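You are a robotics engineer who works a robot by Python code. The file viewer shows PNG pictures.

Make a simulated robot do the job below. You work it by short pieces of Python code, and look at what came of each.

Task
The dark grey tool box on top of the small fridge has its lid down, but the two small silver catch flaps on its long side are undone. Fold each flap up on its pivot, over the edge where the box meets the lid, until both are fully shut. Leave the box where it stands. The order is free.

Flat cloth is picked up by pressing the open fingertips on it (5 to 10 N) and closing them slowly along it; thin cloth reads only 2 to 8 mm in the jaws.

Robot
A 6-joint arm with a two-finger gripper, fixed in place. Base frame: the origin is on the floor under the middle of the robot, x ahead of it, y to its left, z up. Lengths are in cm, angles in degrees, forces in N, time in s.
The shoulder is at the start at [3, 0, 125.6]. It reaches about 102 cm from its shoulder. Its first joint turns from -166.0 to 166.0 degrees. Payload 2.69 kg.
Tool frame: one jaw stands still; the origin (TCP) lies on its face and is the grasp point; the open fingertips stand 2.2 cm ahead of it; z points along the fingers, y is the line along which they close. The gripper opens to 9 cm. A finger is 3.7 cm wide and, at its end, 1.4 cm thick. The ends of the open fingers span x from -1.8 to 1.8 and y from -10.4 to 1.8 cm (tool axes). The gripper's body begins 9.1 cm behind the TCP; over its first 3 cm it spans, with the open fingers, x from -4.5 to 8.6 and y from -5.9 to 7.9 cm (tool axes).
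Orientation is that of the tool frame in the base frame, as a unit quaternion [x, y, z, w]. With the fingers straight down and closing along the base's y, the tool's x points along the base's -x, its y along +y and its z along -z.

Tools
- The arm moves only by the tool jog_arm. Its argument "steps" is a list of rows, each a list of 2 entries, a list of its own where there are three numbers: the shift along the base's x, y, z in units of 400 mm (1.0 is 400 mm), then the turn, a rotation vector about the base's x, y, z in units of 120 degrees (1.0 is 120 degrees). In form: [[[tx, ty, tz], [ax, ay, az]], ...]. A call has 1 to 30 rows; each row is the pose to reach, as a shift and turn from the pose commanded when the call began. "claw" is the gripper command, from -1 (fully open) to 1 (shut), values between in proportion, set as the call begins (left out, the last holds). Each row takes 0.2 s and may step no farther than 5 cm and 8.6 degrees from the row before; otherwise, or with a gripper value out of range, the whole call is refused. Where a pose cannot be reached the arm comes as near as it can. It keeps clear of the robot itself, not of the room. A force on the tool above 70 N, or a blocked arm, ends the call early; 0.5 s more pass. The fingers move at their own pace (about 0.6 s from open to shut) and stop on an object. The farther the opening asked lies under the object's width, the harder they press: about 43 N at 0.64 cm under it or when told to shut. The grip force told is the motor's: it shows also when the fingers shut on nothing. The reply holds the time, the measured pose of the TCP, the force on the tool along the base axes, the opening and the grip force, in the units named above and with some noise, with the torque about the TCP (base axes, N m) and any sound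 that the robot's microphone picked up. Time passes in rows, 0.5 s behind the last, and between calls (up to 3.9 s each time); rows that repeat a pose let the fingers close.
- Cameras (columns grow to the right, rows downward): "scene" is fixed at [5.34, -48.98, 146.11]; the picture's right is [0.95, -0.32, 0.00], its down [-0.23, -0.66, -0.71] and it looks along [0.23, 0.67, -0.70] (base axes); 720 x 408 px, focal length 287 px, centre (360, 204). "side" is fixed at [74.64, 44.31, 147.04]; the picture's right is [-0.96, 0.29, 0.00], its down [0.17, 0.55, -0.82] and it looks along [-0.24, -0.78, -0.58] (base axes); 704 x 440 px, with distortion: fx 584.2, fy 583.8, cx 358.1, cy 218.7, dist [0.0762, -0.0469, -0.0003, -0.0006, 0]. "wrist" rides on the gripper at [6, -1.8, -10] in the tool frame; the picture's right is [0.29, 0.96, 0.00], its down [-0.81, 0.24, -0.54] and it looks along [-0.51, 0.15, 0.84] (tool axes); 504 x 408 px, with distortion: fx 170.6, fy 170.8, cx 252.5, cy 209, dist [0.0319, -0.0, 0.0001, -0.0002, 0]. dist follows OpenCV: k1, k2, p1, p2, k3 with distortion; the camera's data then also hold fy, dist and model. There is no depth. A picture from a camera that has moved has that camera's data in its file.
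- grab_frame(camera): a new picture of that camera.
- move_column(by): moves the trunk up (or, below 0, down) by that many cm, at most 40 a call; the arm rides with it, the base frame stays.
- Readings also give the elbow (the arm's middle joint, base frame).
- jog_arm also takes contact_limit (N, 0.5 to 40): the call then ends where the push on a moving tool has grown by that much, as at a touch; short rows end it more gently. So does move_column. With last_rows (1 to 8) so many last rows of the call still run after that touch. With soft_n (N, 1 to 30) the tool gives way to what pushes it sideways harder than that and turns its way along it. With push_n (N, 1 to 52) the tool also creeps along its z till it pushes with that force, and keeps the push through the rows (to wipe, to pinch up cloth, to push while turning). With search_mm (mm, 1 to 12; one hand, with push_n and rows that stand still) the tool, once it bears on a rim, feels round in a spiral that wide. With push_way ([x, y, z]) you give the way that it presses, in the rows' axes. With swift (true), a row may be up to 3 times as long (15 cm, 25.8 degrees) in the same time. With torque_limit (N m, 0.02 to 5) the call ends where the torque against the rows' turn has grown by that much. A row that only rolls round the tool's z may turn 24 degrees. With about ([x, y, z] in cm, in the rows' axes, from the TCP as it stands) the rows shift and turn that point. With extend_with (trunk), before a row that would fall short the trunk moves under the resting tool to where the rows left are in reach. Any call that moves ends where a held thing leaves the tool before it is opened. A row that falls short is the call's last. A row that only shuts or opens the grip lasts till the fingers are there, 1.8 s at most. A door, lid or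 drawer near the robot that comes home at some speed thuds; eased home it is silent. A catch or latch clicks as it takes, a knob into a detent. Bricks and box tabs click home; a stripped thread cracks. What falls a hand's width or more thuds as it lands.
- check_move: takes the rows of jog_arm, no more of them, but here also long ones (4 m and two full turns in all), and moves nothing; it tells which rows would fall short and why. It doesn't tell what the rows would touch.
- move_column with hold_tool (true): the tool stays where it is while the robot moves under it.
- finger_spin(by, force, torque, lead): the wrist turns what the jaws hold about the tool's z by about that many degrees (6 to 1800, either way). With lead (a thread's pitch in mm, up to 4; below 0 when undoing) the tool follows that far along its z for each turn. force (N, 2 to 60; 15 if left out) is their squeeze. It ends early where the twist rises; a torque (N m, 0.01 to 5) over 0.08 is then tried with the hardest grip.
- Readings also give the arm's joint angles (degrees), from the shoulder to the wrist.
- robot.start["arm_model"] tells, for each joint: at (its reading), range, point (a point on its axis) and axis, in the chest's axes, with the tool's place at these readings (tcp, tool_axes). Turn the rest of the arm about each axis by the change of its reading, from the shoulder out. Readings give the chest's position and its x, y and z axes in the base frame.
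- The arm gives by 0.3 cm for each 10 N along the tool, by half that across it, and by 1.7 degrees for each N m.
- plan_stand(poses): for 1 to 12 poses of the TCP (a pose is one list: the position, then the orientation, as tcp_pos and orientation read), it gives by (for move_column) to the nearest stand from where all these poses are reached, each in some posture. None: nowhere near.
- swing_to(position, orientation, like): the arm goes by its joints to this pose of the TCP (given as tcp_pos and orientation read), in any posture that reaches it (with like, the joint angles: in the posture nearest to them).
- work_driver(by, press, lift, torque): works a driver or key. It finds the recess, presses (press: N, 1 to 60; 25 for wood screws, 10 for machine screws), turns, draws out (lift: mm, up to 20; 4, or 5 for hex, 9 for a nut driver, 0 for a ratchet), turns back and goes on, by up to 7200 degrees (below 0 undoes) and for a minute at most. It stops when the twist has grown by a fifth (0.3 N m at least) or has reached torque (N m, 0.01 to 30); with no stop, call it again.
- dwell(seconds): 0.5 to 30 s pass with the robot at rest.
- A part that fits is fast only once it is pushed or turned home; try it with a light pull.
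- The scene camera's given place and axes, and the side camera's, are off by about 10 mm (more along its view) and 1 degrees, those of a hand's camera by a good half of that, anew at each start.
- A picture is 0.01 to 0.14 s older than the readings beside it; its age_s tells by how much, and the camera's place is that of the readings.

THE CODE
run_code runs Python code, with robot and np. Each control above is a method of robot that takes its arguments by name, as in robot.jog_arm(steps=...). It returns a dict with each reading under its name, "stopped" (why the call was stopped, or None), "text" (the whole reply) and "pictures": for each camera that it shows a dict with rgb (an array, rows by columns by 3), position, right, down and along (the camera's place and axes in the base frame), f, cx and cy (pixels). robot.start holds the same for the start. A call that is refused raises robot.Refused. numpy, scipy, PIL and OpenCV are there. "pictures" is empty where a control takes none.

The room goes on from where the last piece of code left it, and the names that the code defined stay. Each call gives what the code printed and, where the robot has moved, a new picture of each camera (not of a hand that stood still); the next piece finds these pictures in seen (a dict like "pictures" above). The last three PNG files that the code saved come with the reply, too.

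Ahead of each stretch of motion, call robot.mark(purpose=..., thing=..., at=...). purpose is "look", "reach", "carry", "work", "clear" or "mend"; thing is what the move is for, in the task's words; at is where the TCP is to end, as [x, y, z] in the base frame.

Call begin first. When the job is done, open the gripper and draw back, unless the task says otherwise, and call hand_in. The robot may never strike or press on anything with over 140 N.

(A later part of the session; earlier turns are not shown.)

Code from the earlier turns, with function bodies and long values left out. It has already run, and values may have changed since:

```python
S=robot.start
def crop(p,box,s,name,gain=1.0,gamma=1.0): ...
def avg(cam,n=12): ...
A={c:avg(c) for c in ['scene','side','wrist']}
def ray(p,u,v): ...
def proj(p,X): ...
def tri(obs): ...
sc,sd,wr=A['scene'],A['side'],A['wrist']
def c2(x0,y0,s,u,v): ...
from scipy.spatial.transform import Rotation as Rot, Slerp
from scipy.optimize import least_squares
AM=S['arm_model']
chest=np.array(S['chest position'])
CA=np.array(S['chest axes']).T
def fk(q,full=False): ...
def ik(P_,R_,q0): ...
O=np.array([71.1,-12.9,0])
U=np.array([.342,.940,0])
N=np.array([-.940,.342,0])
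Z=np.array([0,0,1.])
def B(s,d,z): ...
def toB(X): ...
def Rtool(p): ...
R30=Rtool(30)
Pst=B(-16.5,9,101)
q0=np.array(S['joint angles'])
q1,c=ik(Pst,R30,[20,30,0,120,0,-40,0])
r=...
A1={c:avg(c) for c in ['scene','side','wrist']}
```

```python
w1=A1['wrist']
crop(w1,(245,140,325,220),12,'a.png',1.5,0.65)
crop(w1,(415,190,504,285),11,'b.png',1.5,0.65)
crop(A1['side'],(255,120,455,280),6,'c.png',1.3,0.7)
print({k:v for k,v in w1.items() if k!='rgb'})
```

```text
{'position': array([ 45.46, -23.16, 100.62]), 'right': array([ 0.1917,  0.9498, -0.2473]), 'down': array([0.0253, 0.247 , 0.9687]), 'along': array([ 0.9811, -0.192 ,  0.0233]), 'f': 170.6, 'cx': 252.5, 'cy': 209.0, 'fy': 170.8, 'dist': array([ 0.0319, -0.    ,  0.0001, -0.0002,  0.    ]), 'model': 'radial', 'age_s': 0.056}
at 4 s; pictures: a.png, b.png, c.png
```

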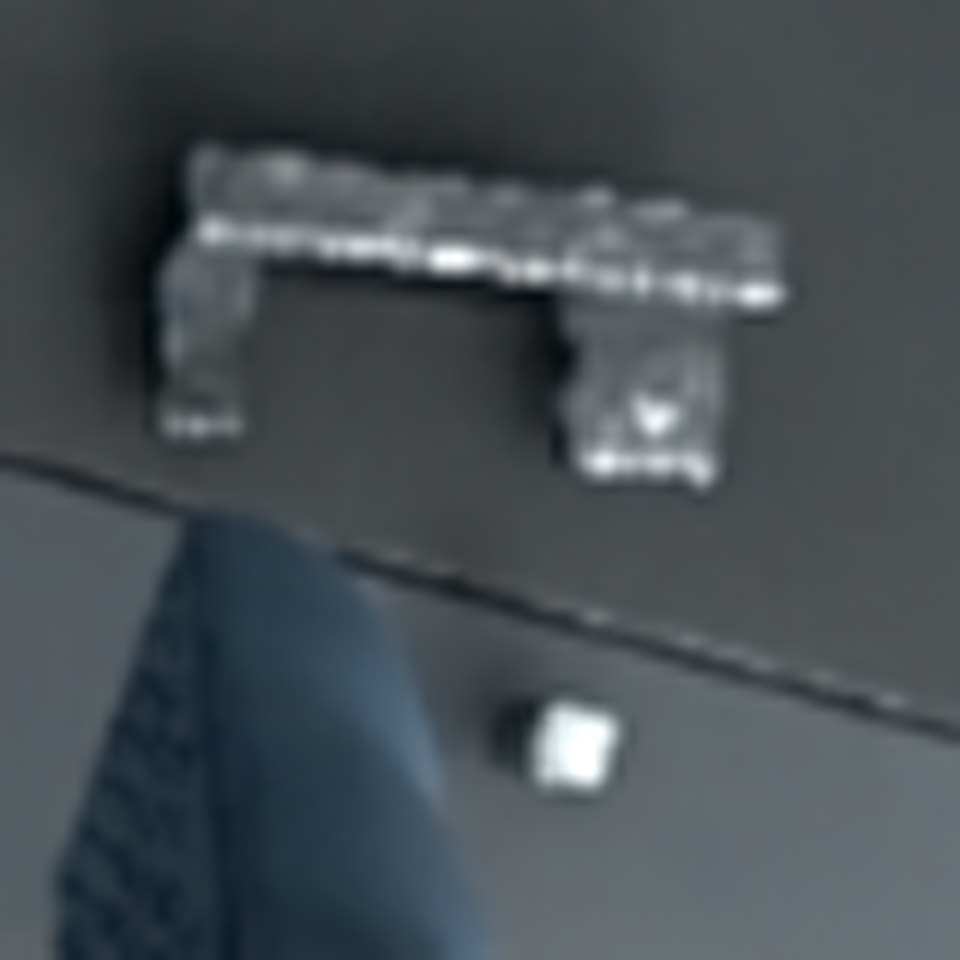

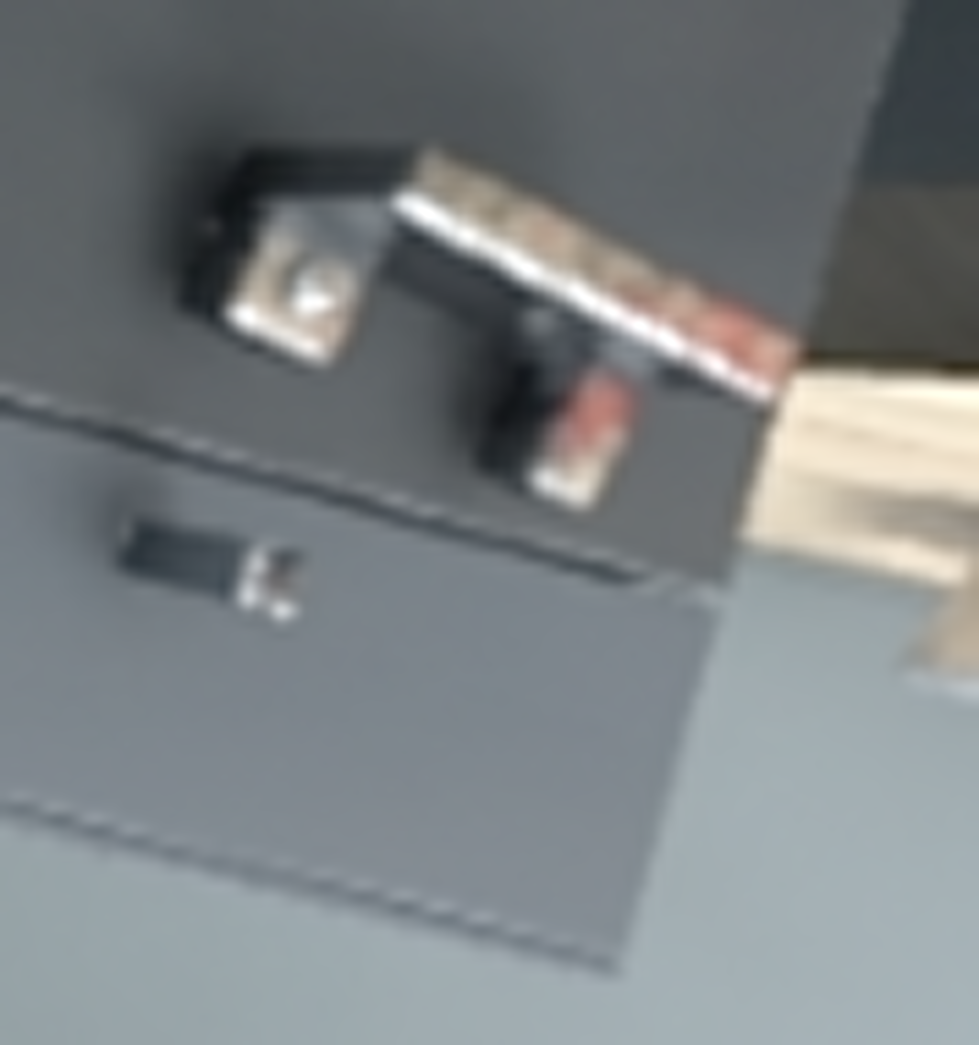

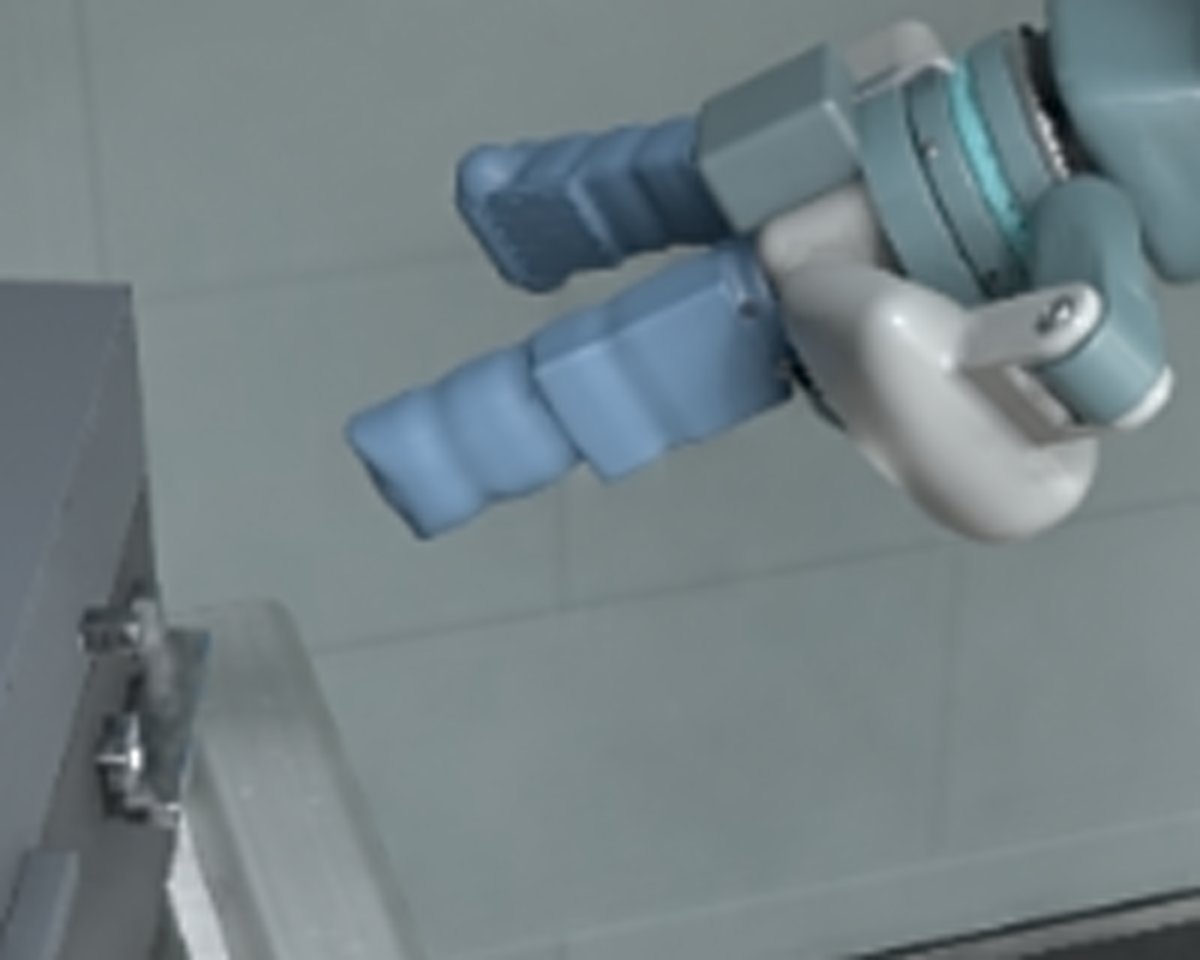

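```python
def pose(r): return np.array(r['tcp_pos'],float),Rot.from_quat(r['orientation']).as_matrix()
T0=pose(S);T1=pose(r)
par=dict(ox=71.1,oy=-12.9,yaw=-20.,L=19.7,W=20.,zt=102.3,zm=97.,zb=85.,sp=11.,zp=94.6,dp=1.,zs=98.4,ds=1.4,a0=-.7,a1=5.1,bi=1.0,bo=1.7,df=2.,tm=10.,tp=10.,fw=1.4,fz=2.2)
names=list(par)
def frame(m):
    y=np.radians(m['yaw']);n=-np.array([np.cos(y),np.sin(y),0]);u=np.array([-np.sin(y),np.cos(y),0]);return np.array([m['ox'],m['oy'],0]),u,n
def Bm(m,s,d,z):
    o,u,n=frame(m);return o+s*u+d*n+z*Z
def flap(m,sg,a,b,d,th=None):
    t=np.radians((m['tp'] if sg>0 else m['tm']) if th is None else th)
    return Bm(m,sg*(m['sp']+a*np.cos(t)+b*np.sin(t)),d,m['zp']+a*np.sin(t)-b*np.cos(t))
F={'tf':lambda m,g:Bm(m,g*m['L'],0,m['zt']),'tb':lambda m,g:Bm(m,g*m['L'],-m['W'],m['zt']),'sm':lambda m,g:Bm(m,g*m['L'],0,m['zm']),'bf':lambda m,g:Bm(m,g*m['L'],0,m['zb']),
'bb':lambda m,g:Bm(m,g*m['L'],-m['W'],m['zb']),
'stud':lambda m,g:Bm(m,g*m['sp'],m['ds'],m['zs']),'stud0':lambda m,g:Bm(m,g*m['sp'],0,m['zs']),'piv':lambda m,g:Bm(m,g*m['sp'],m['dp'],m['zp']),
'ot':lambda m,g:flap(m,g,m['a1'],m['bi'],m['df']),'ob':lambda m,g:flap(m,g,m['a1'],m['bo'],m['df']),'it':lambda m,g:flap(m,g,m['a0'],m['bi'],m['df']),'ib':lambda m,g:flap(m,g,m['a0'],m['bo'],m['df']),
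'f0':lambda m,g:T0[0]+T0[1]@np.array([g*m['fw'],0.1,m['fz']]),'f1':lambda m,g:T1[0]+T1[1]@np.array([g*m['fw'],0.1,m['fz']])}
ca=lambda u,v:c2(245,140,12,u,v); cb=lambda u,v:c2(415,190,11,u,v); cs=lambda u,v:c2(490,120,5,u,v); cw=lambda u,v:c2(150,140,5,u,v)
OBS=[('w1','bf',-1,(250,73.6),.6),('w1','sm',-1,(225.2,172.4),.5),('w1','tf',-1,(213.6,213.2),.5),('w1','sm',1,cb(725,600),.5),('w1','tf',1,cb(620,975),.5),
('w1','stud',-1,ca(578,747),.4),('w1','stud',1,cb(272,580),.5),('w1','stud0',1,cb(140,548),.7),('w1','piv',-1,ca(648,395),.7),('w1','piv',1,cb(313,280),.7),
('w1','ob',-1,ca(192,148),.5),('w1','ot',-1,ca(192,238),.5),('w1','ib',-1,ca(780,215),.5),('w1','it',-1,ca(780,303),.5),
('w1','ib',1,cb(425,148),.5),('w1','it',1,cb(392,205),.5),('w1','ob',1,cb(805,348),.6),('w1','ot',1,cb(775,405),.6),('w1','f1',1,ca(205,512),1.),
('sc','tf',-1,cs(642,592),.5),('sc','tf',1,cs(218,57),.5),('sc','tb',1,cs(555,57),.6),('sc','sm',-1,cs(558,677),.5),('sc','sm',1,cs(176,143),.6),('sc','bf',-1,cs(405,823),.6),('sc','bf',1,cs(105,290),.8),('sc','bb',-1,cs(833,832),.8),
('sc','stud',-1,c2(550,205,18,470,240),.7),('sc','piv',-1,c2(550,205,18,345,440),.7),('sc','ot',-1,c2(550,205,18,485,755),.6),('sc','it',-1,c2(550,205,18,205,440),.6),('sc','ob',-1,c2(550,205,18,452,800),.6),
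('sc','ot',1,c2(510,145,22,228,330),.7),('sc','it',1,c2(510,145,22,368,660),.7),
('sc','f0',1,c2(540,0,5,112,748),1.5),('sc','f0',-1,c2(540,0,5,184,735),1.5),
('sd','tf',-1,c2(255,120,6,131,285),.5),('sd','tb',-1,(143,163),.7),('sd','tf',1,c2(190,200,5,80,937),.7),('sd','sm',1,c2(190,200,5,122,1115),.8),
('sd','stud',1,c2(215,330,12,372,170),1.),('sd','stud',-1,c2(255,205,16,365,320),1.),('sd','ot',1,c2(215,330,12,362,915),.6),('sd','ob',1,c2(215,330,12,370,980),.6),('sd','it',1,c2(215,330,12,502,470),.6),
('sd','ot',-1,c2(255,205,16,562,318),.6),('sd','it',-1,c2(255,205,16,478,792),.6),
('sd','f0',-1,c2(330,0,9,412,655),1.5),('sd','f0',1,c2(330,0,9,655,638),1.5),('sd','f1',-1,c2(255,120,6,346,430),1.5),('sd','f1',1,c2(255,120,6,425,541),1.5),
('w0','tf',-1,cw(198,310),.6),('w0','tb',-1,cw(18,585),.6),('w0','bf',-1,cw(297,165),.8),('w0','sm',-1,cw(238,255),.7),('w0','stud',-1,c2(200,175,18,570,625),.6),
('w0','ot',-1,c2(200,175,18,290,245),.8),('w0','it',-1,c2(200,175,18,665,455),.8)]
CAM={'w0':(wr,2),'w1':(w1,2),'sc':(sc,0),'sd':(sd,1)}
def adj(p,e):
    M=np.stack([p['right'],p['down'],p['along']],1);M2=M@Rot.from_rotvec(np.radians(e[3:6])).as_matrix()
    q=dict(p);q['position']=p['position']+M@e[:3];q['right'],q['down'],q['along']=M2.T;return q
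sig=np.array([[.7,.7,1.2,.7,.7,.7]]*2+[[.4,.4,.6,.4,.4,.4]])
def res(x):
    m=dict(zip(names,x));E=x[len(names):].reshape(3,6);C={k:adj(p,E[i]) for k,(p,i) in CAM.items()}
    o=[(proj(C[c],F[f](m,g))[0]-np.array(uv))/s for c,f,g,uv,s in OBS]
    return np.r_[np.concatenate(o),(E/sig).ravel(),(m['fz']-2.2)/.15]
sol=least_squares(res,np.r_[[par[k] for k in names],np.zeros(18)],loss='soft_l1')
cov=np.linalg.inv(sol.jac.T@sol.jac);m=dict(zip(names,sol.x));E=sol.x[len(names):].reshape(3,6)
for k,v,s in zip(names,sol.x,np.sqrt(np.diag(cov))):print(k,round(v,2),round(s,2))
print(E.round(2));rr=res(sol.x)
print([(o[:3],rr[2*i:2*i+2].round(1)) for i,o in enumerate(OBS) if np.abs(rr[2*i:2*i+2]).max()>1.5])
```

```text
ox 70.78 0.15
oy -12.76 0.15
yaw -20.01 0.25
L 19.98 0.16
W 19.97 0.16
zt 102.68 0.12
zm 97.25 0.12
zb 84.95 0.19
sp 11.0 0.1
zp 94.9 0.14
dp 1.02 0.08
zs 98.74 0.12
ds 1.44 0.06
a0 -0.79 0.06
a1 5.22 0.07
bi 0.8 0.08
bo 1.61 0.09
df 2.05 0.04
tm 10.18 0.59
tp 10.58 0.65
fw 1.72 0.1
fz 2.31 0.13
[[-0.56 -0.64  0.27  0.06  0.32  0.19]
 [-0.48 -0.49 -0.02 -0.32  0.63 -0.19]
 [-0.07  0.06 -1.64  0.9  -0.14 -0.44]]
[(('w1', 'tf', -1), array([1.2, 1.7])), (('w1', 'stud', -1), array([-1.6, -0.3])), (('sc', 'sm', 1), array([ 0.4, -2.5])), (('sd', 'f1', 1), array([-0.4, -1.8]))]
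at 4 s; pictures: none, as the robot has not moved
```

```python
O,U,N=frame(m)
def rows(pts,P0): return [[[float(v) for v in (np.array(p)-P0)/40],[0,0,0]] for p in pts]
def ease(n): t=np.arange(1,n+1)/n; return t*t*(3-2*t)
def bez(cp,ts):
    cp=np.array(cp,float);out=[]
    for t in ts:
        c=cp.copy()
        while len(c)>1:c=c[:-1]*(1-t)+c[1:]*t
        out.append(c[0])
    return out
Pc=Pst.copy(); print(toB(Pc))
goal=B(-16.2,5.6,91.4)
path=bez([Pc,B(-16.3,8.8,92),goal],ease(8))
robot.mark(purpose='reach',thing='right catch flap of the tool box',at=[float(v) for v in goal])
r=robot.jog_arm(steps=rows(path,Pc),claw=1);Pc=goal
print(r['text'],toB(r['tcp_pos']));T2=pose(r)
A2={c:avg(c) for c in ['scene','side','wrist']}
crop(A2['wrist'],(150,100,400,340),4,'a.png',1.5,0.65)
crop(A2['side'],(255,190,405,310),8,'b.png',1.3,0.7)
crop(A2['scene'],(490,190,630,310),8,'c.png',1.5,0.6)
```

```text
[-16.53   8.65 101.  ]
time: 5.7
tcp_pos: [60.08, -25.88, 91.47]
orientation: [0.148, 0.854, -0.087, 0.491]
contact_force: [-0.1, 0.2, 0.1]
moment: [-0.01, 0.0, -0.06]
grip_width: 0.0
grasp_force: 32.5
joint angles: [26.8, 62.3, 0.0, 117.6, -6.9, -59.8, -0.2]
elbow: [36.86, -16.75, 141.06]
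joints allow a turn about the tool's z of: [170.0, -170.0]
trunk travel left (down, up): [-32.5, 21.5]
chest position: [0.47, -0.19, 125.52]
chest axes: [[1.0, 0.0, -0.0032], [0.0, 1.0, 0.0014], [0.0032, -0.0014, 1.0]] [-15.99   5.56  91.47]
at 6 s; pictures: scene, wrist, side, a.png, b.png, c.png
```

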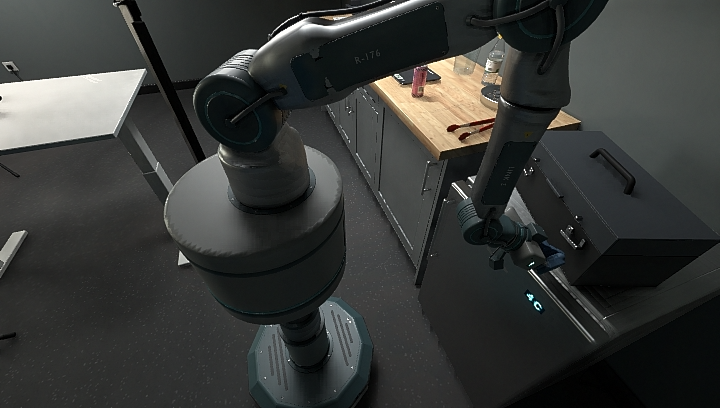

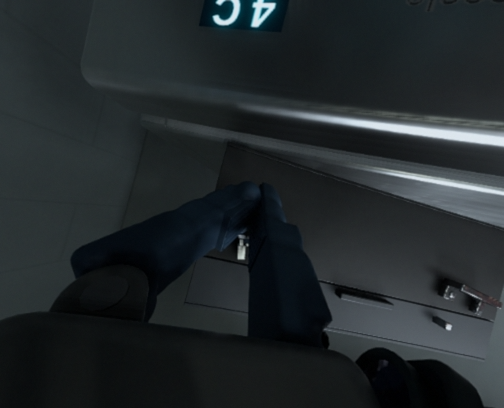

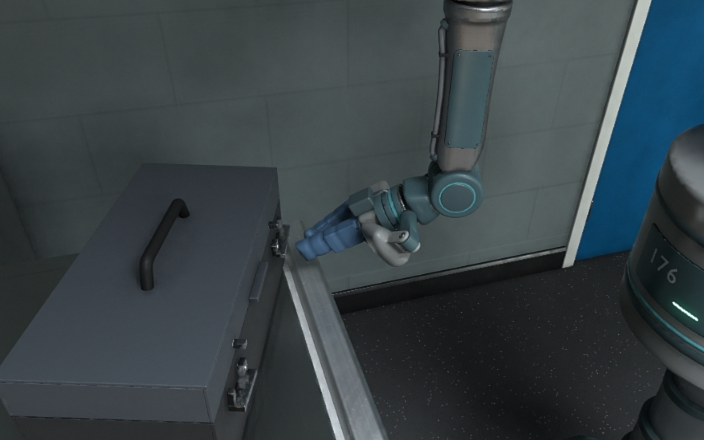

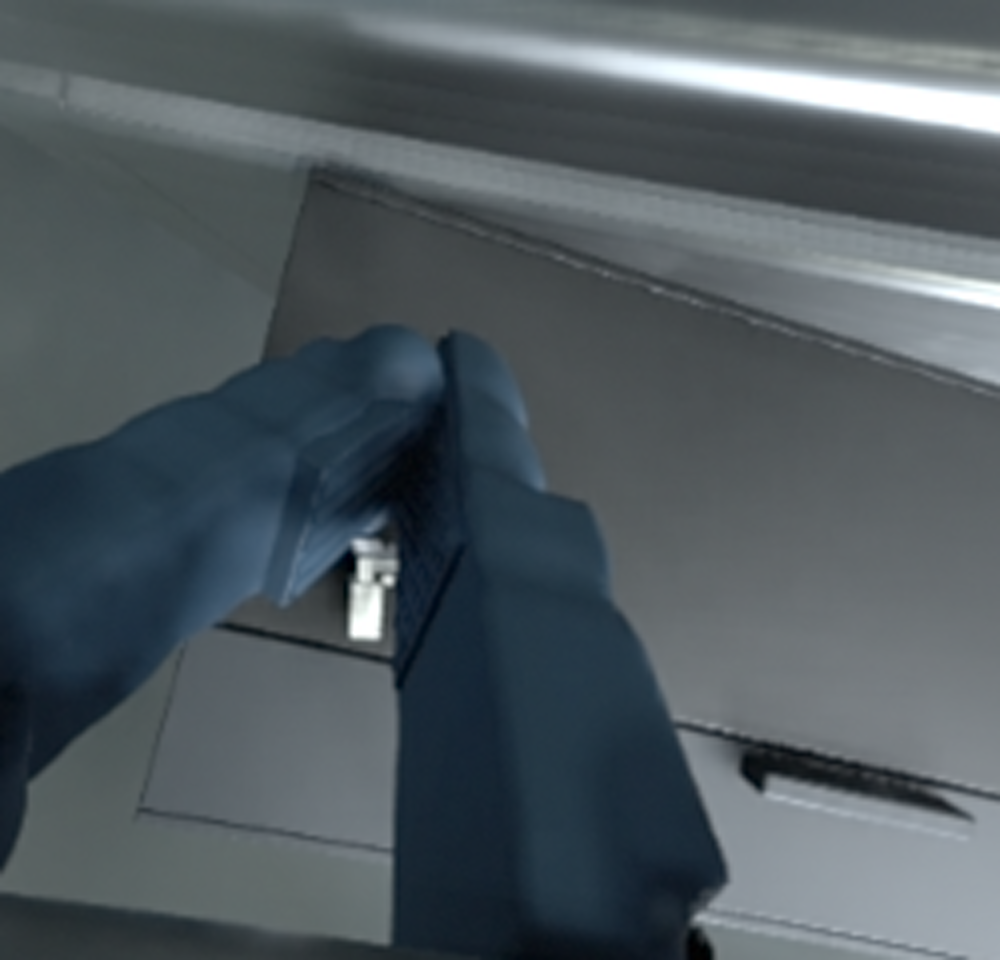

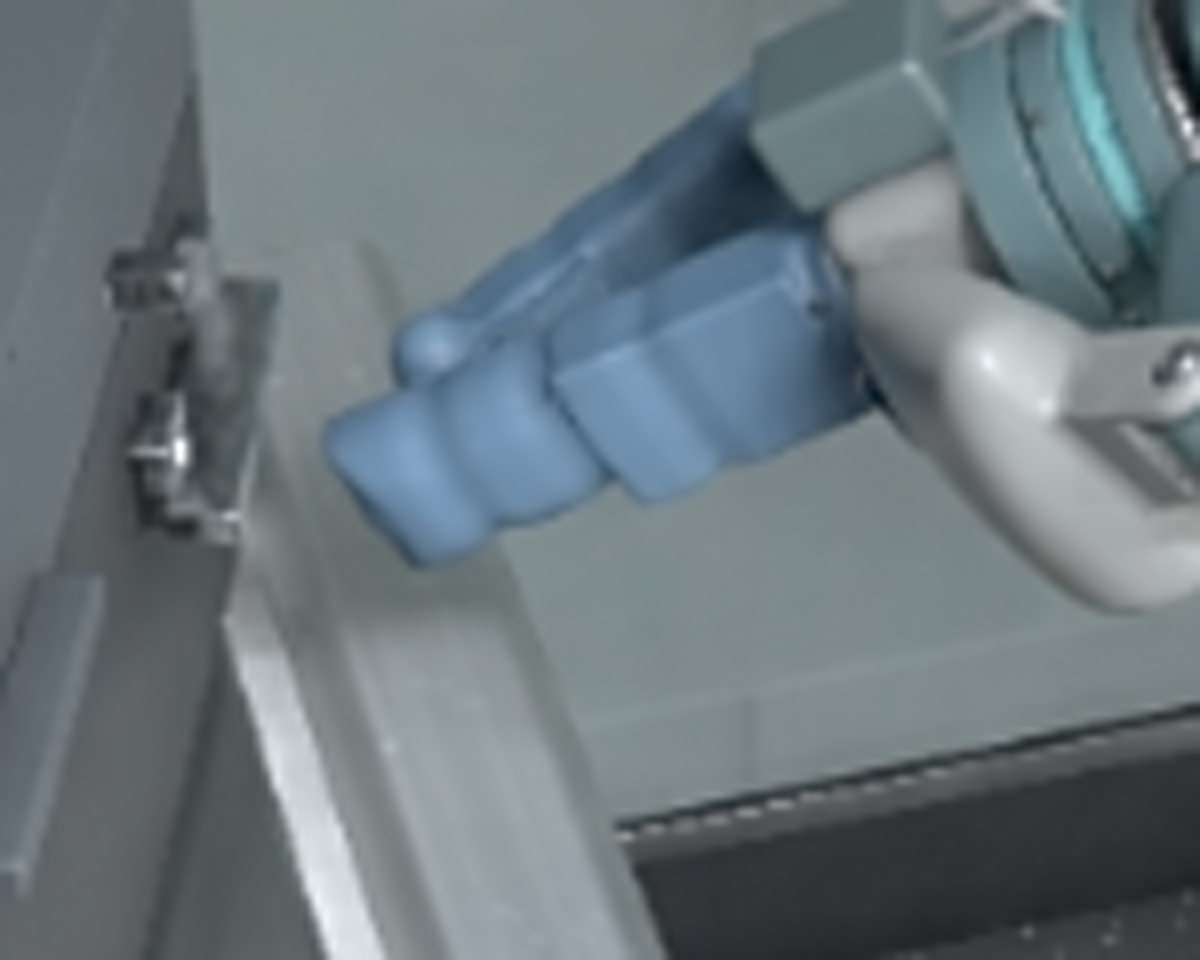

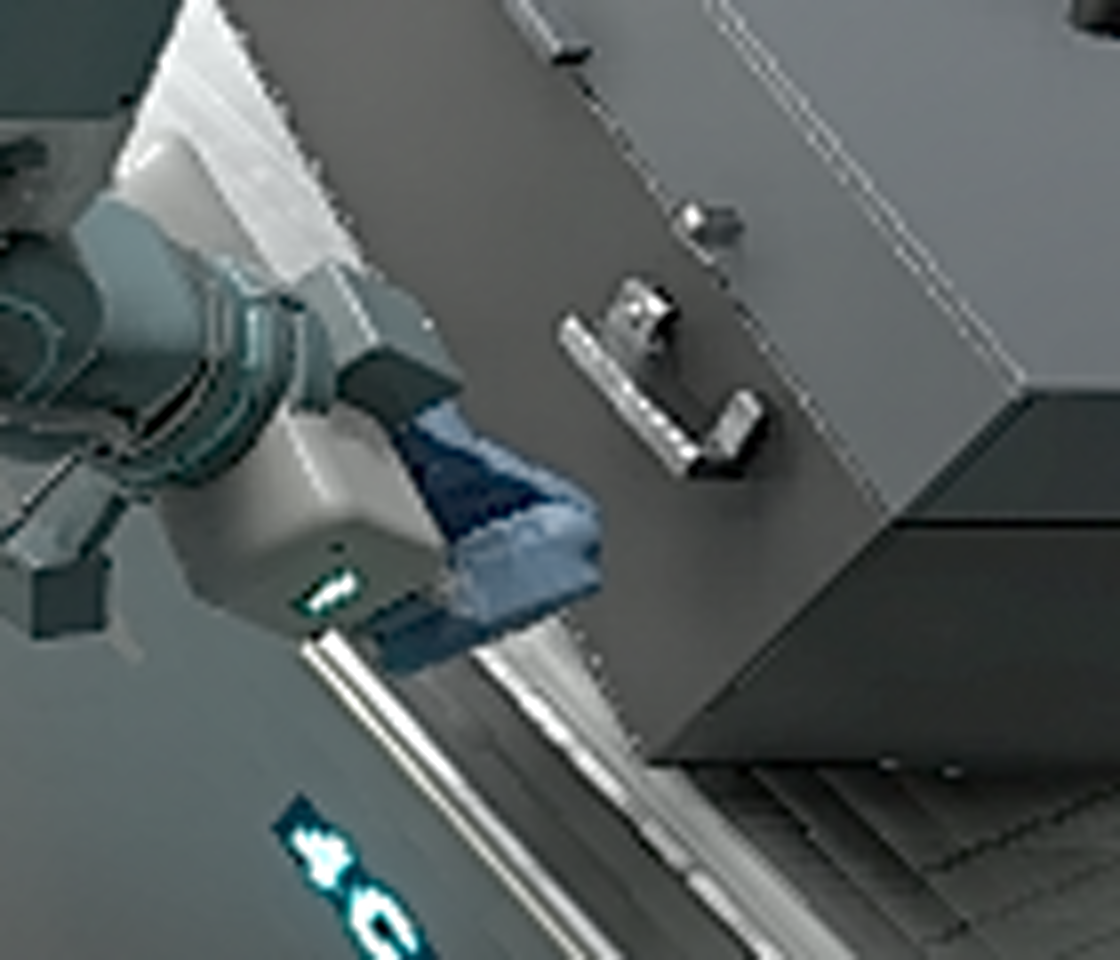

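```python
w2=A2['wrist'];CAM['w2']=(w2,2)
F['f2']=lambda m,g:T2[0]+T2[1]@np.array([g*m['fw'],0.1,m['fz']])
OBS+=[('w2','bf',-1,c2(150,100,4,313,172),.7),('w2','tf',-1,c2(150,100,4,138,811),.5),('sd','f2',-1,c2(255,190,8,324,432),1.2),('sd','f2',1,c2(255,190,8,425,568),1.5)]
crop(w2,(415,265,504,365),10,'a.png',1.5,0.65)
C={k:adj(p,E[i]) for k,(p,i) in CAM.items()}
for f in ['tf','sm','stud','stud0','piv','ib','it','ob','ot']: print(f,((proj(C['w2'],F[f](m,1))[0]-[415,265])*10).round())
for c,f,g,uv,s in OBS[-4:]: print(f,proj(C[c],F[f](m,g))[0].round(1),uv)
```

```text
tf [670. 938.]
sm [765. 543.]
stud [310. 600.]
stud0 [163. 517.]
piv [342. 273.]
ib [461. 171.]
it [433. 233.]
ob [855. 367.]
ot [828. 428.]
bf [227.2 141.5] (228.25, 143.0)
tf [184.1 301.6] (184.5, 302.75)
f2 [295.2 243.2] (295.5, 244.0)
f2 [307.2 258.5] (308.125, 261.0)
at 6 s; pictures: a.png
```

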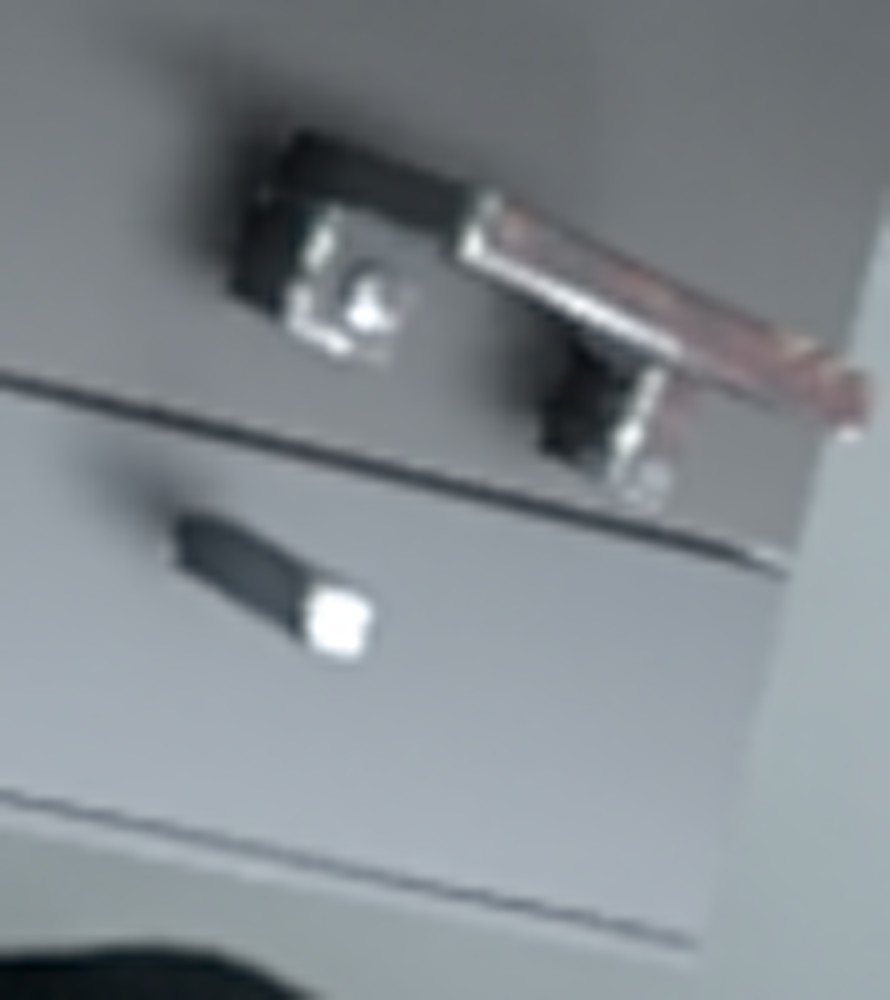

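```python
cc=lambda u,v:c2(415,265,10,u,v)
OBS+=[('w2','tf',1,cc(700,948),.6),('w2','sm',1,cc(792,575),.6),('w2','stud',1,cc(340,622),.6),('w2','stud0',1,cc(190,542),.8),('w2','piv',1,cc(365,295),.8),('w2','ib',1,cc(487,190),.7),('w2','it',1,cc(458,255),.7),('w2','ob',1,cc(875,378),.7),('w2','ot',1,cc(852,440),.7)]
sol=least_squares(res,sol.x,loss='soft_l1')
m=dict(zip(names,sol.x));E=sol.x[len(names):].reshape(3,6)
print({k:round(v,2) for k,v in m.items()});print(E.round(2));rr=res(sol.x)
print([(o[:3],rr[2*i:2*i+2].round(1)) for i,o in enumerate(OBS) if np.abs(rr[2*i:2*i+2]).max()>1.5])
O,U,N=frame(m);print(toB(Pc),toB(r['tcp_pos']))
def corner(th,a,b=1.6):
    t=np.radians(th);return m['sp']+a*np.cos(t)+b*np.sin(t), m['zp']+a*np.sin(t)-b*np.cos(t)
for th in range(10,91,10):
    s,z=corner(th,3.9+0.7*(th-10)/80);print(th,round(-(s+1.0),2),round(z-1.3,2))
```

```text
{'ox': np.float64(70.45), 'oy': np.float64(-12.84), 'yaw': np.float64(-19.82), 'L': np.float64(19.72), 'W': np.float64(19.73), 'zt': np.float64(102.7), 'zm': np.float64(97.42), 'zb': np.float64(85.23), 'sp': np.float64(10.88), 'zp': np.float64(95.12), 'dp': np.float64(1.06), 'zs': np.float64(98.9), 'ds': np.float64(1.44), 'a0': np.float64(-0.77), 'a1': np.float64(5.14), 'bi': np.float64(0.8), 'bo': np.float64(1.59), 'df': np.float64(2.05), 'tm': np.float64(10.07), 'tp': np.float64(10.36), 'fw': np.float64(1.63), 'fz': np.float64(2.21)}
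[[-0.06 -0.81  0.7  -0.04  0.15  0.22]
 [-0.27 -0.65  0.91 -0.3   0.57 -0.45]
 [-0.21  0.41 -1.56  1.55  0.19 -0.33]]
[(('w1', 'bf', -1), array([0.5, 2.2])), (('w1', 'tf', -1), array([2., 1.])), (('w1', 'tf', 1), array([1.7, 0. ])), (('w1', 'ib', -1), array([0. , 1.6])), (('w1', 'it', 1), array([ 1.5, -0.3])), (('sc', 'sm', 1), array([ 0.5, -2.6])), (('sd', 'tf', -1), array([0.4, 2.4])), (('sd', 'f1', 1), array([-0.9, -1.6])), (('w2', 'sm', 1), array([-1.2, -2.6]))]
[-16.     5.37  91.4 ] [-15.78   5.33  91.47]
10 -16.0 92.92
20 -16.17 93.68
30 -16.21 94.47
40 -16.1 95.27
50 -15.84 96.05
60 -15.43 96.78
70 -14.9 97.43
80 -14.24 97.99
90 -13.48 98.42
at 6 s; pictures: none, as the robot has not moved
```

```python
D=3.3
def tcpR(th):
    s,z=corner(th,3.9+0.7*(th-10)/80);return B(-(s+1.0),D,z-1.3)
path=bez([Pc,B(-16,D,91.4),B(-16,D,91.6),tcpR(10)],[.1,.25,.42,.62,.82,1])
path+=[tcpR(t) for t in np.linspace(10,82,14)[1:]]
path+=[tcpR(t) for t in np.linspace(82,90,6)[1:]]
path+=[tcpR(90)+U*0.11*k for k in range(1,7)]
print(len(path),[tuple(toB(p)) for p in path][-1])
robot.mark(purpose='work',thing='right catch flap of the tool box',at=[float(v) for v in tcpR(90)])
r=robot.jog_arm(steps=rows(path,Pc),contact_limit=7)
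print(r['text'],toB(r['tcp_pos']));T3=pose(r)
def look():
    a={c:avg(c,8) for c in ['scene','side','wrist']};return a
A3=look()
crop(A3['wrist'],(150,100,400,340),4,'a.png',1.5,0.65)
crop(A3['side'],(240,160,390,280),8,'b.png',1.3,0.7)
crop(A3['scene'],(500,170,640,290),8,'c.png',1.5,0.6)
```

```text
30 (np.float64(-12.82), np.float64(3.3), np.float64(98.42))
time: 12.1
tcp_pos: [62.95, -23.88, 98.64]
orientation: [0.149, 0.854, -0.087, 0.491]
contact_force: [-3.1, -3.8, 0.6]
moment: [-0.01, 0.0, -0.03]
grip_width: 0.0
grasp_force: 32.9
joint angles: [22.4, 52.5, 0.0, 119.6, -2.5, -52.1, 0.1]
elbow: [35.2, -13.37, 147.2]
joints allow a turn about the tool's z of: [170.0, -170.0]
trunk travel left (down, up): [-32.5, 21.5]
chest position: [0.33, -0.19, 125.58]
chest axes: [[1.0, 0.0, -0.0028], [0.0, 1.0, 0.0016], [0.0028, -0.0016, 1.0]] [-12.93   3.31  98.64]
at 12 s; pictures: scene, wrist, side, a.png, b.png, c.png
```

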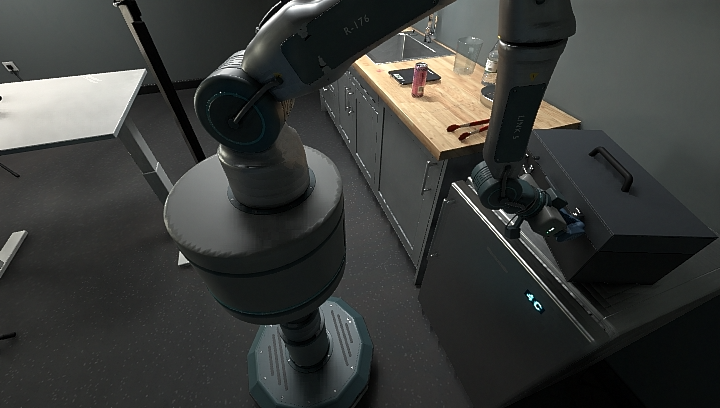

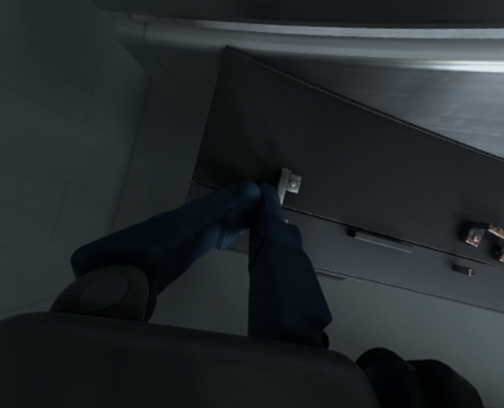

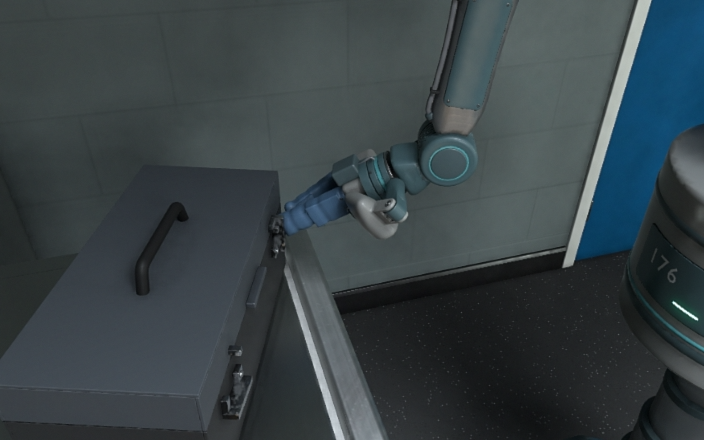

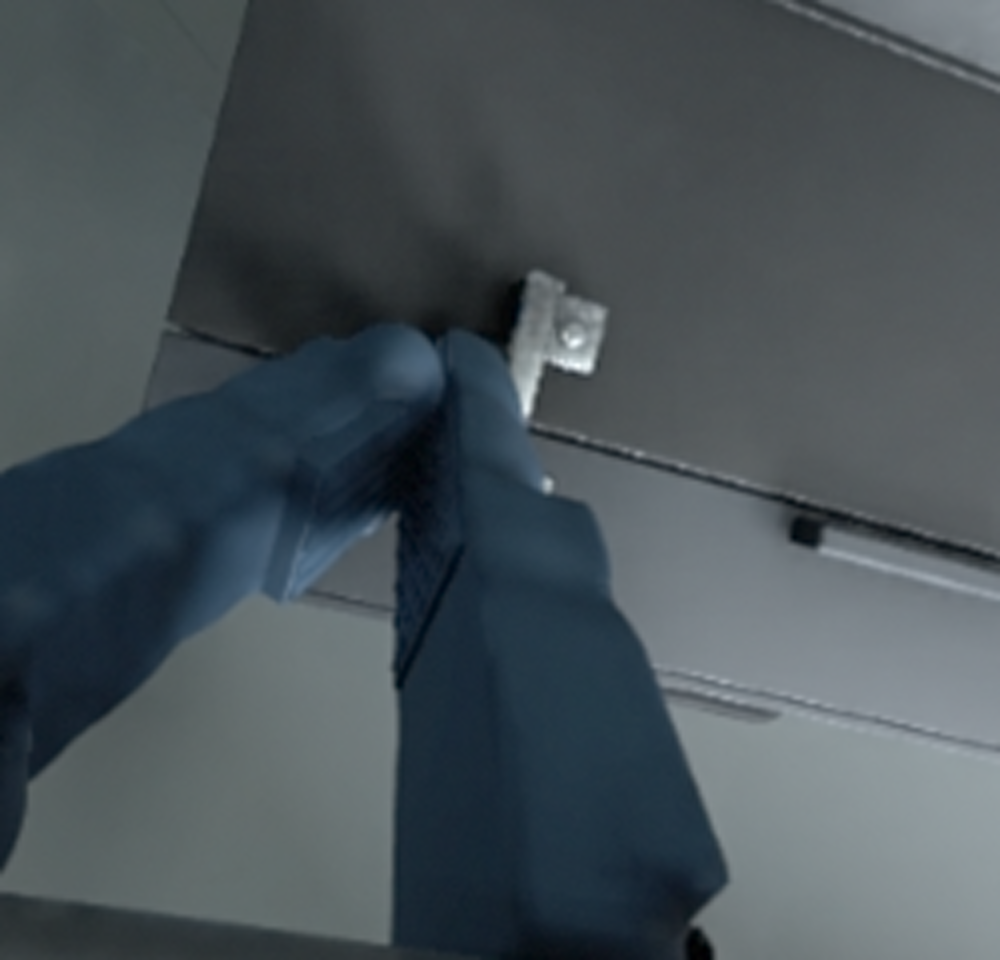

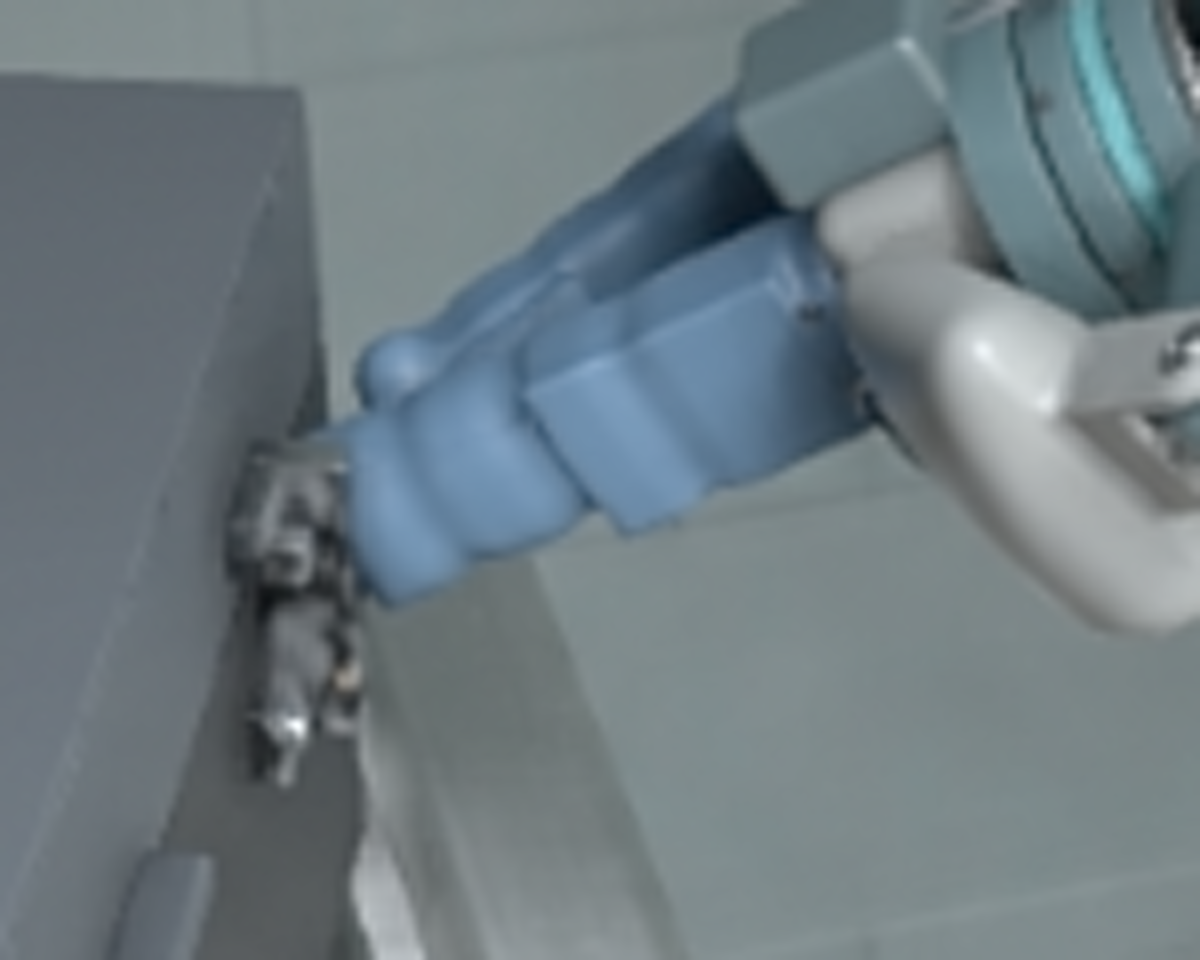

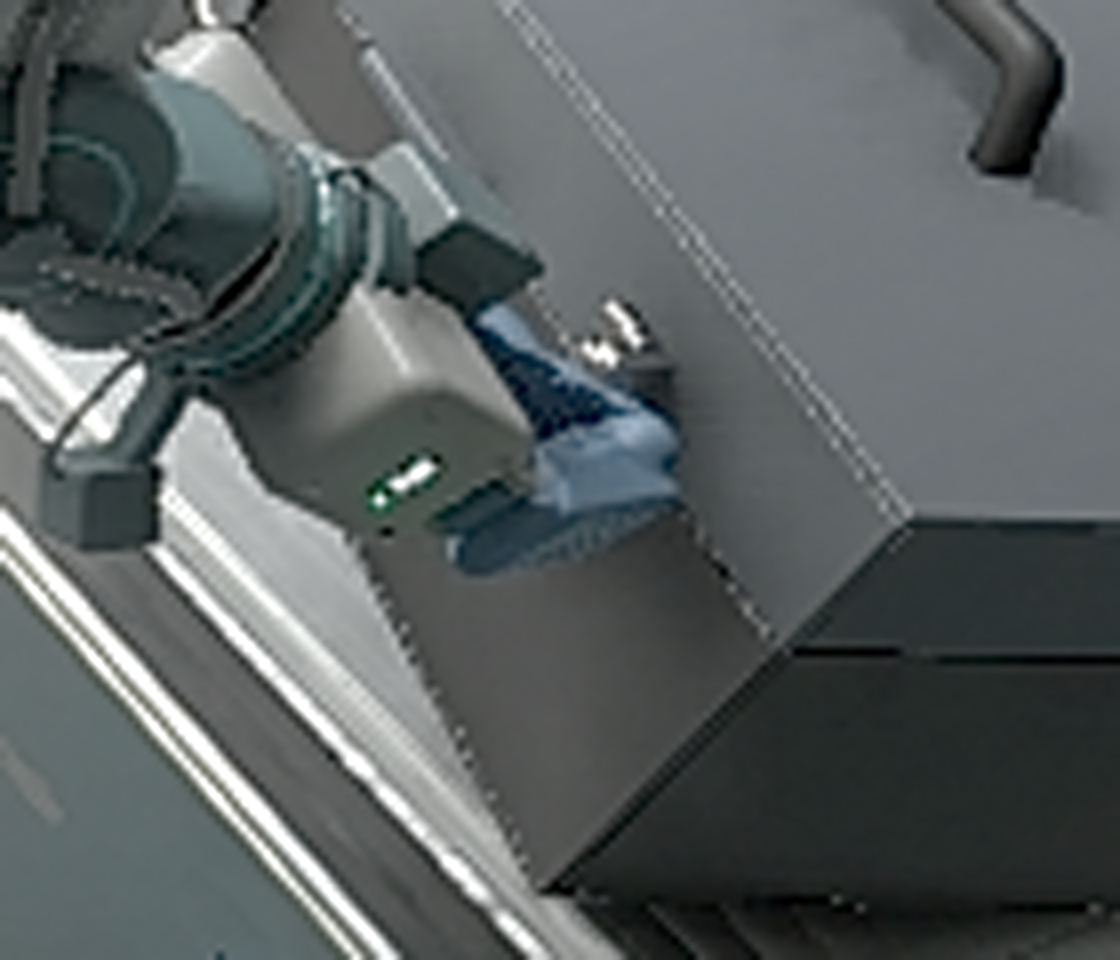

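```python
crop(A3['side'],(180,330,280,440),9,'a.png',1.3,0.7)
crop(A3['wrist'],(260,155,320,235),12,'b.png',1.5,0.65)
crop(A3['scene'],(490,120,720,300),5,'c.png',1.3,0.65)
```

```text
at 12 s; pictures: a.png, b.png, c.png
```

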